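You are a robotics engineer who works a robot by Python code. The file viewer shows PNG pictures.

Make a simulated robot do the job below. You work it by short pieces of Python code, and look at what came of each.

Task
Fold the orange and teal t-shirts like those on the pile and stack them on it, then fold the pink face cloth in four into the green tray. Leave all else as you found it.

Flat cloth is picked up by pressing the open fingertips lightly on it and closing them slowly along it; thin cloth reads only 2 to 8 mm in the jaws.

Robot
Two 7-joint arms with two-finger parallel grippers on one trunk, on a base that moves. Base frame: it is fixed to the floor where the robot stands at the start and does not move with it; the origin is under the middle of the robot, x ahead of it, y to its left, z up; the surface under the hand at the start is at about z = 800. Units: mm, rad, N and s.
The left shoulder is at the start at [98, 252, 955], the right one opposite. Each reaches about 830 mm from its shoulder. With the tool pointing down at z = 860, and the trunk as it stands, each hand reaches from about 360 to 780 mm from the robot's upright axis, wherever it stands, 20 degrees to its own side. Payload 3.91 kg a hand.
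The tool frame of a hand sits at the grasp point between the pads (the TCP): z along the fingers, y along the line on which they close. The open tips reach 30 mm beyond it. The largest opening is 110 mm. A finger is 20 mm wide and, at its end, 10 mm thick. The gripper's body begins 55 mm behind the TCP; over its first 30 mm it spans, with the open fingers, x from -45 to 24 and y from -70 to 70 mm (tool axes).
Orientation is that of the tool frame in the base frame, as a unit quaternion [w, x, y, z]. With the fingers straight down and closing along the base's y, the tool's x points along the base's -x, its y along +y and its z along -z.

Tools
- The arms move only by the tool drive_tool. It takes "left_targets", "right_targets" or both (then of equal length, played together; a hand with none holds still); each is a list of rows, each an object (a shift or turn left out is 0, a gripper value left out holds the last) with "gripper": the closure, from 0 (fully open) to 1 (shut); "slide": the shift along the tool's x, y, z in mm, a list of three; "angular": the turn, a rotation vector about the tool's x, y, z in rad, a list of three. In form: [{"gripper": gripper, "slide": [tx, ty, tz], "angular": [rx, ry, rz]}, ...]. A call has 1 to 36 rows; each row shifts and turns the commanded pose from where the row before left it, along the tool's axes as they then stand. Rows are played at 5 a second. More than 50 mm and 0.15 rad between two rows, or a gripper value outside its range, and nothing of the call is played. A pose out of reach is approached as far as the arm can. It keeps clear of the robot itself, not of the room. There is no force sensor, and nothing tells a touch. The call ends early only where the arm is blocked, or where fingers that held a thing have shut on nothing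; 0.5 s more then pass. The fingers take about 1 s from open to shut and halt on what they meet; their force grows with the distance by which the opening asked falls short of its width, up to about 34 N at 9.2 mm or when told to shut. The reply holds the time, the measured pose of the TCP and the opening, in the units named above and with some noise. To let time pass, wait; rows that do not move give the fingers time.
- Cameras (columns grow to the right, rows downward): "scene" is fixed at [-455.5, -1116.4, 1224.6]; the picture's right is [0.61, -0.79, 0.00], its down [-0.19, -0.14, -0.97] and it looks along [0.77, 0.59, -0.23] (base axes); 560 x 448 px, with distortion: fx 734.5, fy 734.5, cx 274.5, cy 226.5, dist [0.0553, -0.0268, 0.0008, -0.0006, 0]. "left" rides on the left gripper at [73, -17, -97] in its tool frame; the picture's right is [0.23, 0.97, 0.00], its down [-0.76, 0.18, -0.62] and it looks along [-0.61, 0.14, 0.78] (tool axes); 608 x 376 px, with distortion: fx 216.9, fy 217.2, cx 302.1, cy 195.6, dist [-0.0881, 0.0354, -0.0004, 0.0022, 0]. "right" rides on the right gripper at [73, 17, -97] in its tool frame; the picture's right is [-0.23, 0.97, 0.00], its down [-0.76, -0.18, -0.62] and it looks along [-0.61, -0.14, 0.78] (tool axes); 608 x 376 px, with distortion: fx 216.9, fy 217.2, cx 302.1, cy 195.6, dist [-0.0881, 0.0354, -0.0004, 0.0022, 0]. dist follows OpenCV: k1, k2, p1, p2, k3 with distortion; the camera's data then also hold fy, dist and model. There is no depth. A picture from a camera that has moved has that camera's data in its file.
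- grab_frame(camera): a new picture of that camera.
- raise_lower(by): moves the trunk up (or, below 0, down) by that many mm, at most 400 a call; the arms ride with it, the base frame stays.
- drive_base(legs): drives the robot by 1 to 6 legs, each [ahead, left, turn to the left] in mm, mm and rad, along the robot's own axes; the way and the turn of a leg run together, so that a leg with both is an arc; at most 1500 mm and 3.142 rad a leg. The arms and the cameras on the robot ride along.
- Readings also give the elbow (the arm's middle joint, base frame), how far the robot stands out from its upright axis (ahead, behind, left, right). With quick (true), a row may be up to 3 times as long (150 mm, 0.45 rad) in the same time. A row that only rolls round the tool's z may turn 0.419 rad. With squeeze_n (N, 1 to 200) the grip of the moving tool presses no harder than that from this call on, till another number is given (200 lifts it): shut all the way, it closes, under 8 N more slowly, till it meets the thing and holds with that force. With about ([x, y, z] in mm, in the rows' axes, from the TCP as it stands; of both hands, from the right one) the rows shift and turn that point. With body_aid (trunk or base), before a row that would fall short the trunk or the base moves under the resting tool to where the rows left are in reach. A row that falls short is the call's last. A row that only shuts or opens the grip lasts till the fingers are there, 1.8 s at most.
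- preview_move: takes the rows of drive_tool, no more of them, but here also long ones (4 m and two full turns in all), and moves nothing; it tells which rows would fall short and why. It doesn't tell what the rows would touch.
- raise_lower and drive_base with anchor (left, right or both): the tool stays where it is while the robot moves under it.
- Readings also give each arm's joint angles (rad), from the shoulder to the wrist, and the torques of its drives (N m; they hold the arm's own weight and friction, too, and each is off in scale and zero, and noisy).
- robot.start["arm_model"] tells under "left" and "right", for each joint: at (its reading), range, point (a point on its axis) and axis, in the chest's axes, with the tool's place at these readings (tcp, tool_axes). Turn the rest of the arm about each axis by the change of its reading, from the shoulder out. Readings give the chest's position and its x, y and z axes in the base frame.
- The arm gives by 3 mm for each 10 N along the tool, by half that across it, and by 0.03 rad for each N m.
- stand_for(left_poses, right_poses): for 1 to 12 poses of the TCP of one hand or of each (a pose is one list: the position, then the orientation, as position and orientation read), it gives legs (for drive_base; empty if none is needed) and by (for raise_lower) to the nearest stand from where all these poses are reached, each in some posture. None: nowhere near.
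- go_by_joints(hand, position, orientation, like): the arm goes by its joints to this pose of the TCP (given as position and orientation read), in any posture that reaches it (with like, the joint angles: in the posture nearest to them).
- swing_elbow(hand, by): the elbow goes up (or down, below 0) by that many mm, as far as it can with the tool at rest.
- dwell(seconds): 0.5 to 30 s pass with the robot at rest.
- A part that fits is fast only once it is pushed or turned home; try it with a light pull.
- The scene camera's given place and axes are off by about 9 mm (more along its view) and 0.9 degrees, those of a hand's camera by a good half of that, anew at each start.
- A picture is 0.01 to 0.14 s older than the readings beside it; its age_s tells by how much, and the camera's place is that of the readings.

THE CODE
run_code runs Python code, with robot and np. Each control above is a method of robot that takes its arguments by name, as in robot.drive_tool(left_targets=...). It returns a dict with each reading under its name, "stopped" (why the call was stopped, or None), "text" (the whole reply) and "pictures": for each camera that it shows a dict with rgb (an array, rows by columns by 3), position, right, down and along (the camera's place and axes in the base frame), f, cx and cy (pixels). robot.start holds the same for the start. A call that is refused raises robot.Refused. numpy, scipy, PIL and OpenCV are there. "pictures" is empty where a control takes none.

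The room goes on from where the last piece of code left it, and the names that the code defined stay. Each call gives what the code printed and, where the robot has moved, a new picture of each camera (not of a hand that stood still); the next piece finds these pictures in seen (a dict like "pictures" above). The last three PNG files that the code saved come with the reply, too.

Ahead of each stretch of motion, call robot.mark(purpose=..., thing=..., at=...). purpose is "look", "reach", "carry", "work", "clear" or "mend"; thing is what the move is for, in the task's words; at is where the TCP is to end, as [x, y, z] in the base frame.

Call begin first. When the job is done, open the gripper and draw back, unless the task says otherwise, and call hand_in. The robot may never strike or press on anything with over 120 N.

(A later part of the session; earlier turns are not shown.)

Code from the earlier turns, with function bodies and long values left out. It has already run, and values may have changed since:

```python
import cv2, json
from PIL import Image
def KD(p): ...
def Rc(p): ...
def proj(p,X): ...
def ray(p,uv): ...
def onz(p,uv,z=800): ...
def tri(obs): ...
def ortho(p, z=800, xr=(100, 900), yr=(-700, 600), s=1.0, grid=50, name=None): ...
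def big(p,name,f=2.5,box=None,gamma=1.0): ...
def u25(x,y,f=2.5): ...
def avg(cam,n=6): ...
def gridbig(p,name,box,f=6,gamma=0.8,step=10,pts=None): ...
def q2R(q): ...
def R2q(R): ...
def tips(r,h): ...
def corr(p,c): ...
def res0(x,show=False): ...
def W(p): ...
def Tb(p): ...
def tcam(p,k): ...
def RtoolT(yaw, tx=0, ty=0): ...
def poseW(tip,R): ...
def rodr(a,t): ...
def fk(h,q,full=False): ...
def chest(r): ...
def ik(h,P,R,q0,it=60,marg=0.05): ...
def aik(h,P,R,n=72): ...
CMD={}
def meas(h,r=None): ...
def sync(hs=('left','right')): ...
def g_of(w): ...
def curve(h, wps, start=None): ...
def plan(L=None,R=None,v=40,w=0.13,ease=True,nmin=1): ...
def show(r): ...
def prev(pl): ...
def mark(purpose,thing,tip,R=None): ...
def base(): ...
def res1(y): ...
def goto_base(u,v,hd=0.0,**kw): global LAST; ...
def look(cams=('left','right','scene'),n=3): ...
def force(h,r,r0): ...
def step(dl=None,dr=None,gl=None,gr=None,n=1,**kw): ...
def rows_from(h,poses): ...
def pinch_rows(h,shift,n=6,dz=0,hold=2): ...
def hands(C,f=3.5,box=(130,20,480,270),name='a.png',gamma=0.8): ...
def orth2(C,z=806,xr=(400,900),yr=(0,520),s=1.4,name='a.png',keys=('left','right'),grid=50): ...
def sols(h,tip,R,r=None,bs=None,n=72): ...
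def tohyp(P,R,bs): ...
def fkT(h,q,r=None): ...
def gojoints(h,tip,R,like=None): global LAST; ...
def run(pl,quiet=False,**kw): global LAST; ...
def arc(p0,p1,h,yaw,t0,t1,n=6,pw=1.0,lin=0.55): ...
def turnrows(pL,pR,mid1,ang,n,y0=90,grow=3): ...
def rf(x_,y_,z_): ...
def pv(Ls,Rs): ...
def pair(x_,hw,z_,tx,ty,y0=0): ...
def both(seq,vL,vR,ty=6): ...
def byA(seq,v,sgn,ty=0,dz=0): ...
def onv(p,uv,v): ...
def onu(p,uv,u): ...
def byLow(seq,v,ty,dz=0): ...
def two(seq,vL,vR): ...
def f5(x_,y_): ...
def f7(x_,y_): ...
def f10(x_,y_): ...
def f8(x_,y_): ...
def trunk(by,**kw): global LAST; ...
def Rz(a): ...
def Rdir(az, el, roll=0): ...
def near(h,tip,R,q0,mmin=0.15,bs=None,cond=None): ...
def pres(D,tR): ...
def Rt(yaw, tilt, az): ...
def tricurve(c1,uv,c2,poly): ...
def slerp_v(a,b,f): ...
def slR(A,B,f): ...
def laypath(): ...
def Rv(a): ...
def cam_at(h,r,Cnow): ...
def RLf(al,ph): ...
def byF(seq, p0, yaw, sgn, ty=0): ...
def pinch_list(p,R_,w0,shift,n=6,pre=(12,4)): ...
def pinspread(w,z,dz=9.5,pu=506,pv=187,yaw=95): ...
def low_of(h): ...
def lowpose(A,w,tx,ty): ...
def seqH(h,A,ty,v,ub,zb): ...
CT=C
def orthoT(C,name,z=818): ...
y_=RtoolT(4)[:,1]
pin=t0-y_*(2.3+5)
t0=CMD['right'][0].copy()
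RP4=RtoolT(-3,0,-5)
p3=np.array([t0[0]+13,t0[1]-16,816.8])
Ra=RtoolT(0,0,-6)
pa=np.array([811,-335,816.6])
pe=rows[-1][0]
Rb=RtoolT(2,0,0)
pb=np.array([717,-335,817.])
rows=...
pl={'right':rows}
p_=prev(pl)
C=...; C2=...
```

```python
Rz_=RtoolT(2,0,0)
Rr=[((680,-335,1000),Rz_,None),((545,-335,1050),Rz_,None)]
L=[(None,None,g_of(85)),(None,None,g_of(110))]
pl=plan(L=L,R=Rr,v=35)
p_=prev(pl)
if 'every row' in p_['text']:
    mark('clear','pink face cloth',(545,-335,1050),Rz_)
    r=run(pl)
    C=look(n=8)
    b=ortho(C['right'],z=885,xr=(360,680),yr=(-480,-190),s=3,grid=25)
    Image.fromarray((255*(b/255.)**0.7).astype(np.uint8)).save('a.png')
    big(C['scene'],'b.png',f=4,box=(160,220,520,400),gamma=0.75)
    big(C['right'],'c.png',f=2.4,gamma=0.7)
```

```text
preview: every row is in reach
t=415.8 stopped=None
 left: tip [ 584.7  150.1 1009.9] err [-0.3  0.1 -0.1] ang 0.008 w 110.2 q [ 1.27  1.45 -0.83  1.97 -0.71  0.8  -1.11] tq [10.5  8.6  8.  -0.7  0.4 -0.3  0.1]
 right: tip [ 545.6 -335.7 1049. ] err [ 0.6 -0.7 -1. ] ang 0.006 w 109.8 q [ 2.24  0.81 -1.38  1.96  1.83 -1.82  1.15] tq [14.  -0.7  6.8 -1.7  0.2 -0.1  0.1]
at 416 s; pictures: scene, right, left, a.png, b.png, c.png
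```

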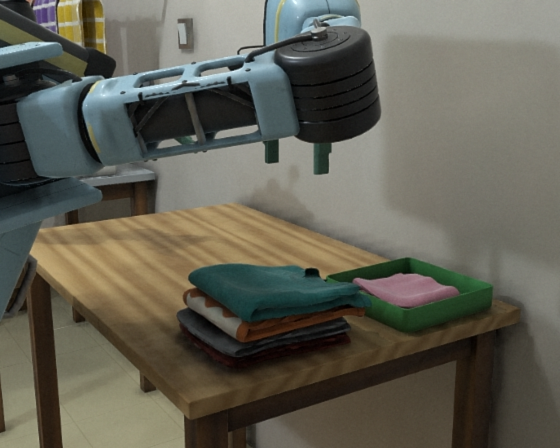

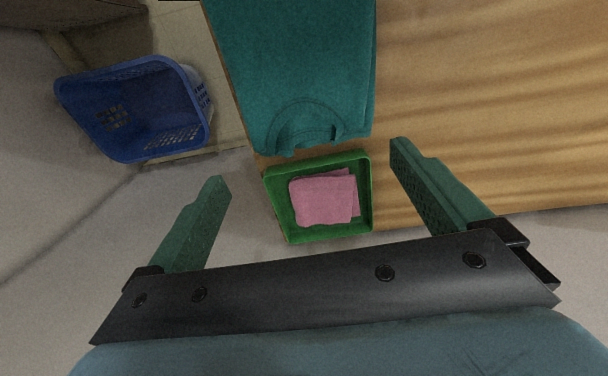

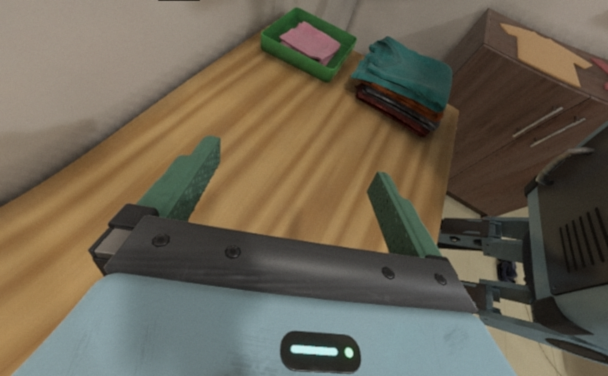

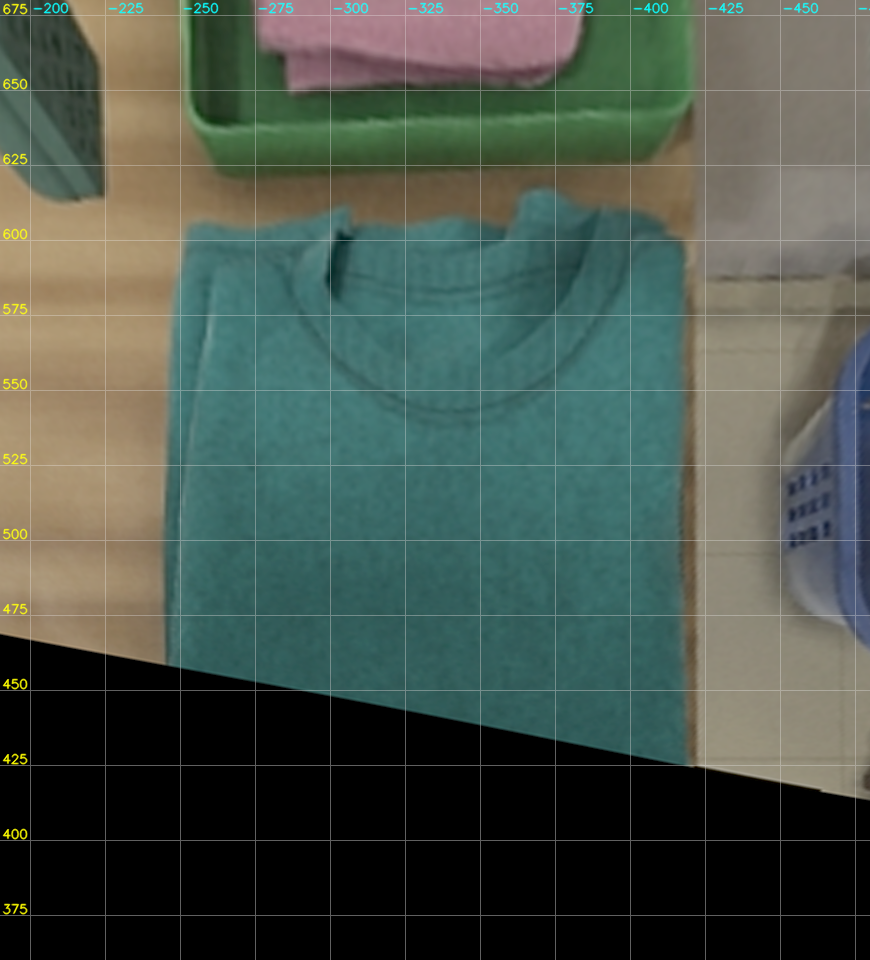

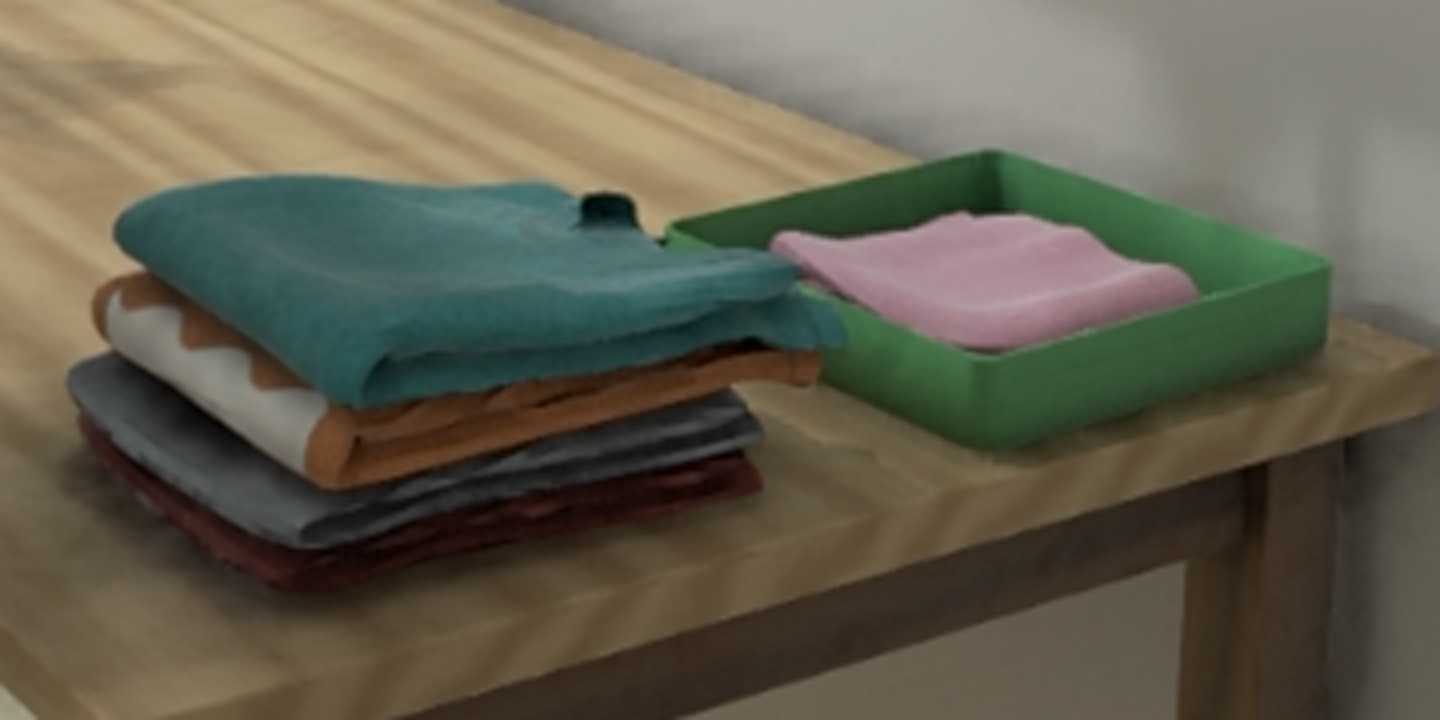

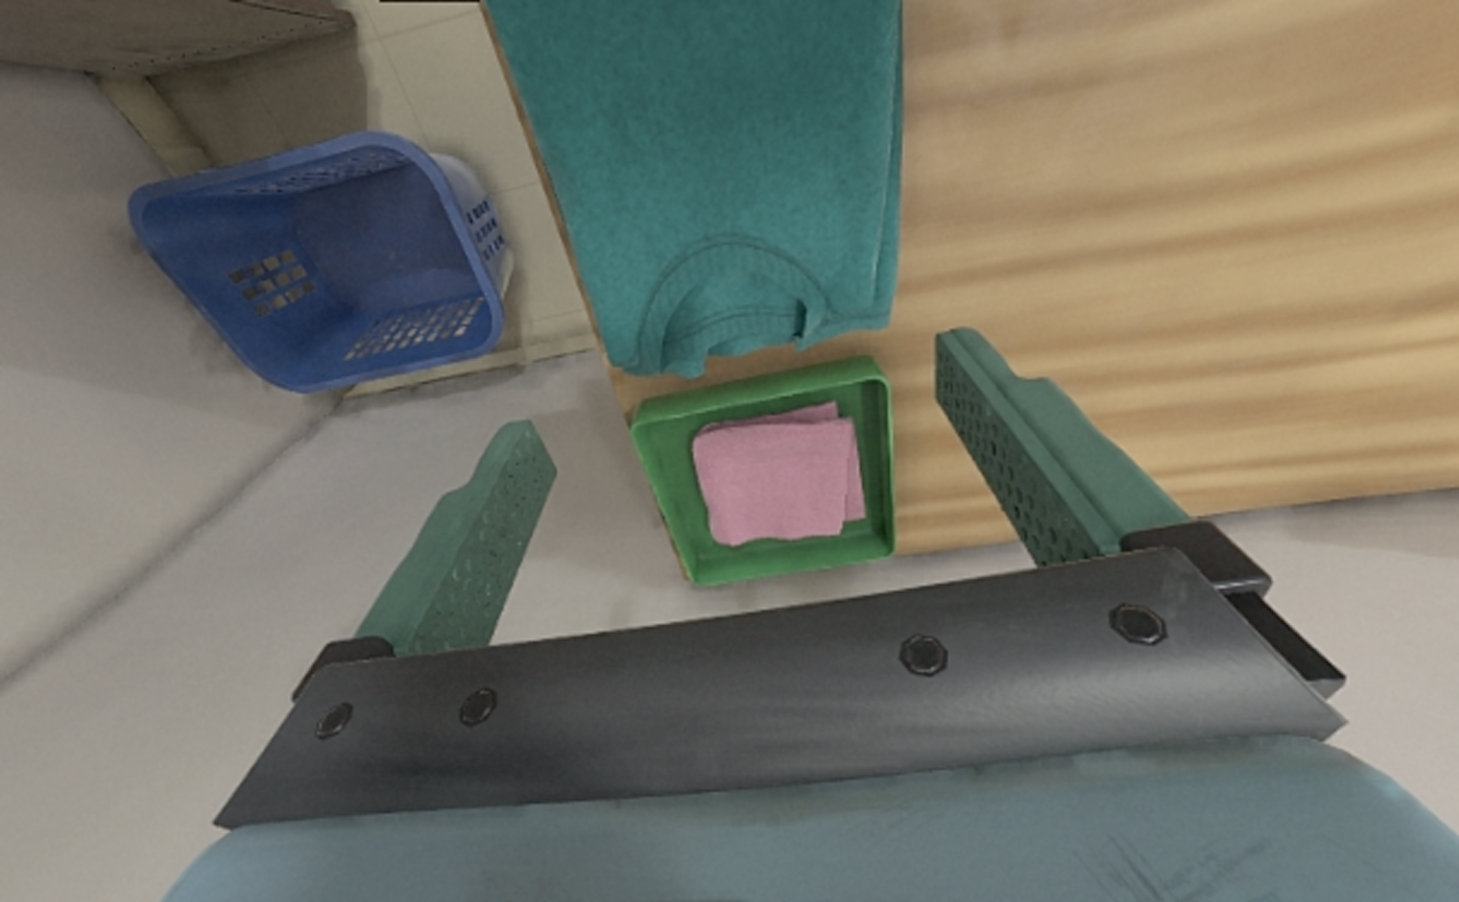

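```python
a=robot.start['pictures']['scene']['rgb'];b=look(('scene',),n=4)['scene']['rgb']
Image.fromarray(cv2.resize(np.hstack([a,b]).astype(np.uint8),None,fx=1.7,fy=1.7,interpolation=cv2.INTER_CUBIC)).save('a.png')
```

```text
at 416 s; pictures: a.png
```

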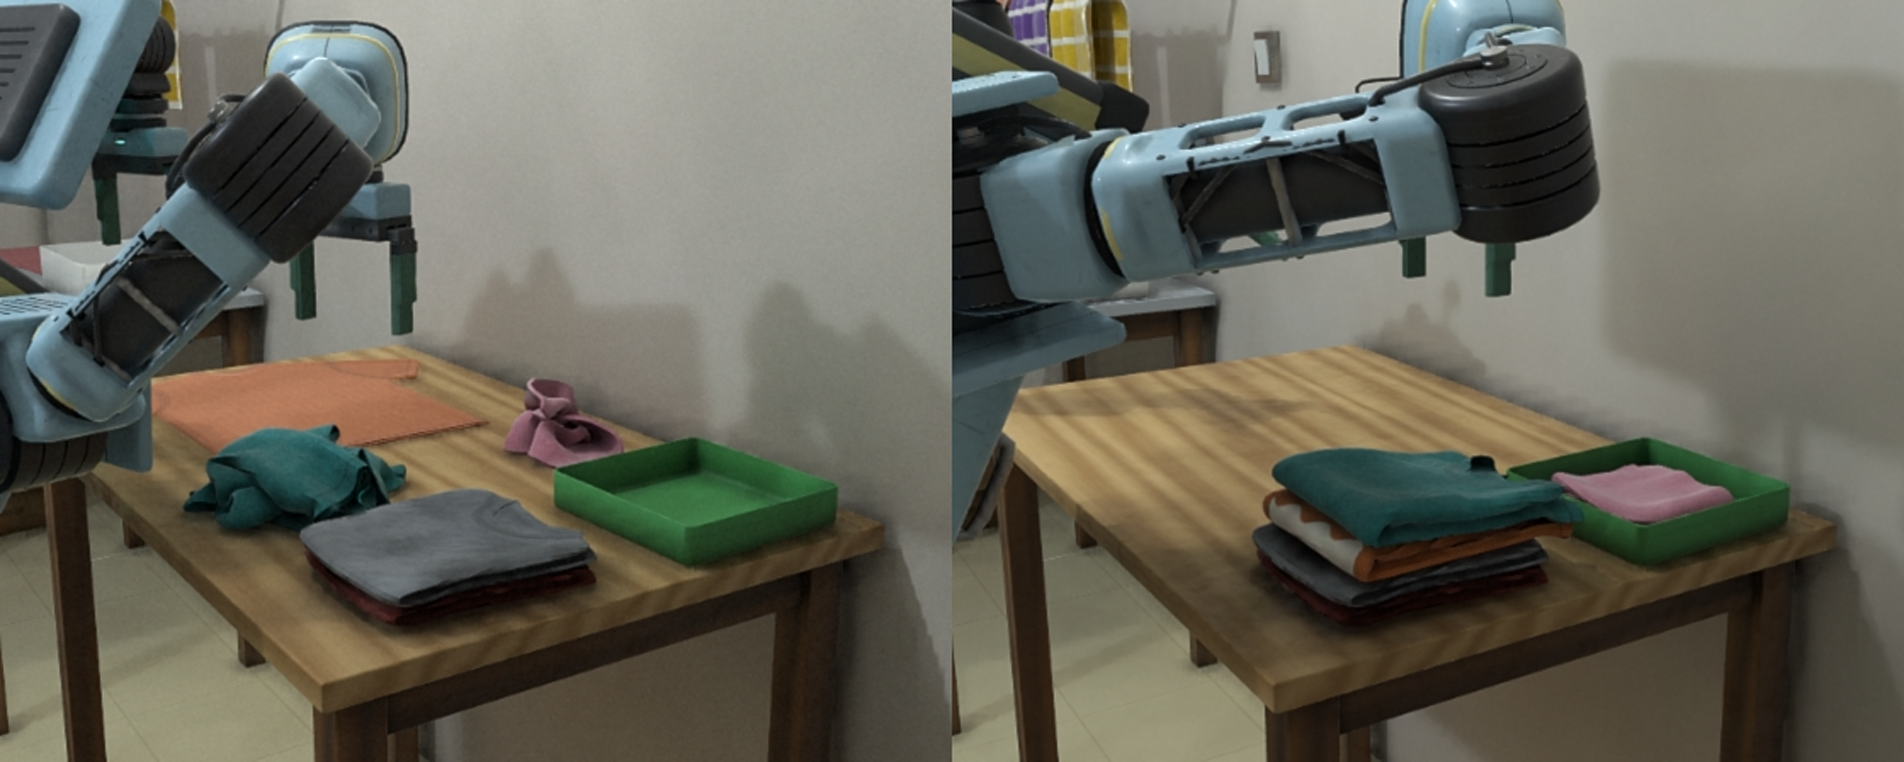

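Request:
hand_in()

```text
Handed in.
```

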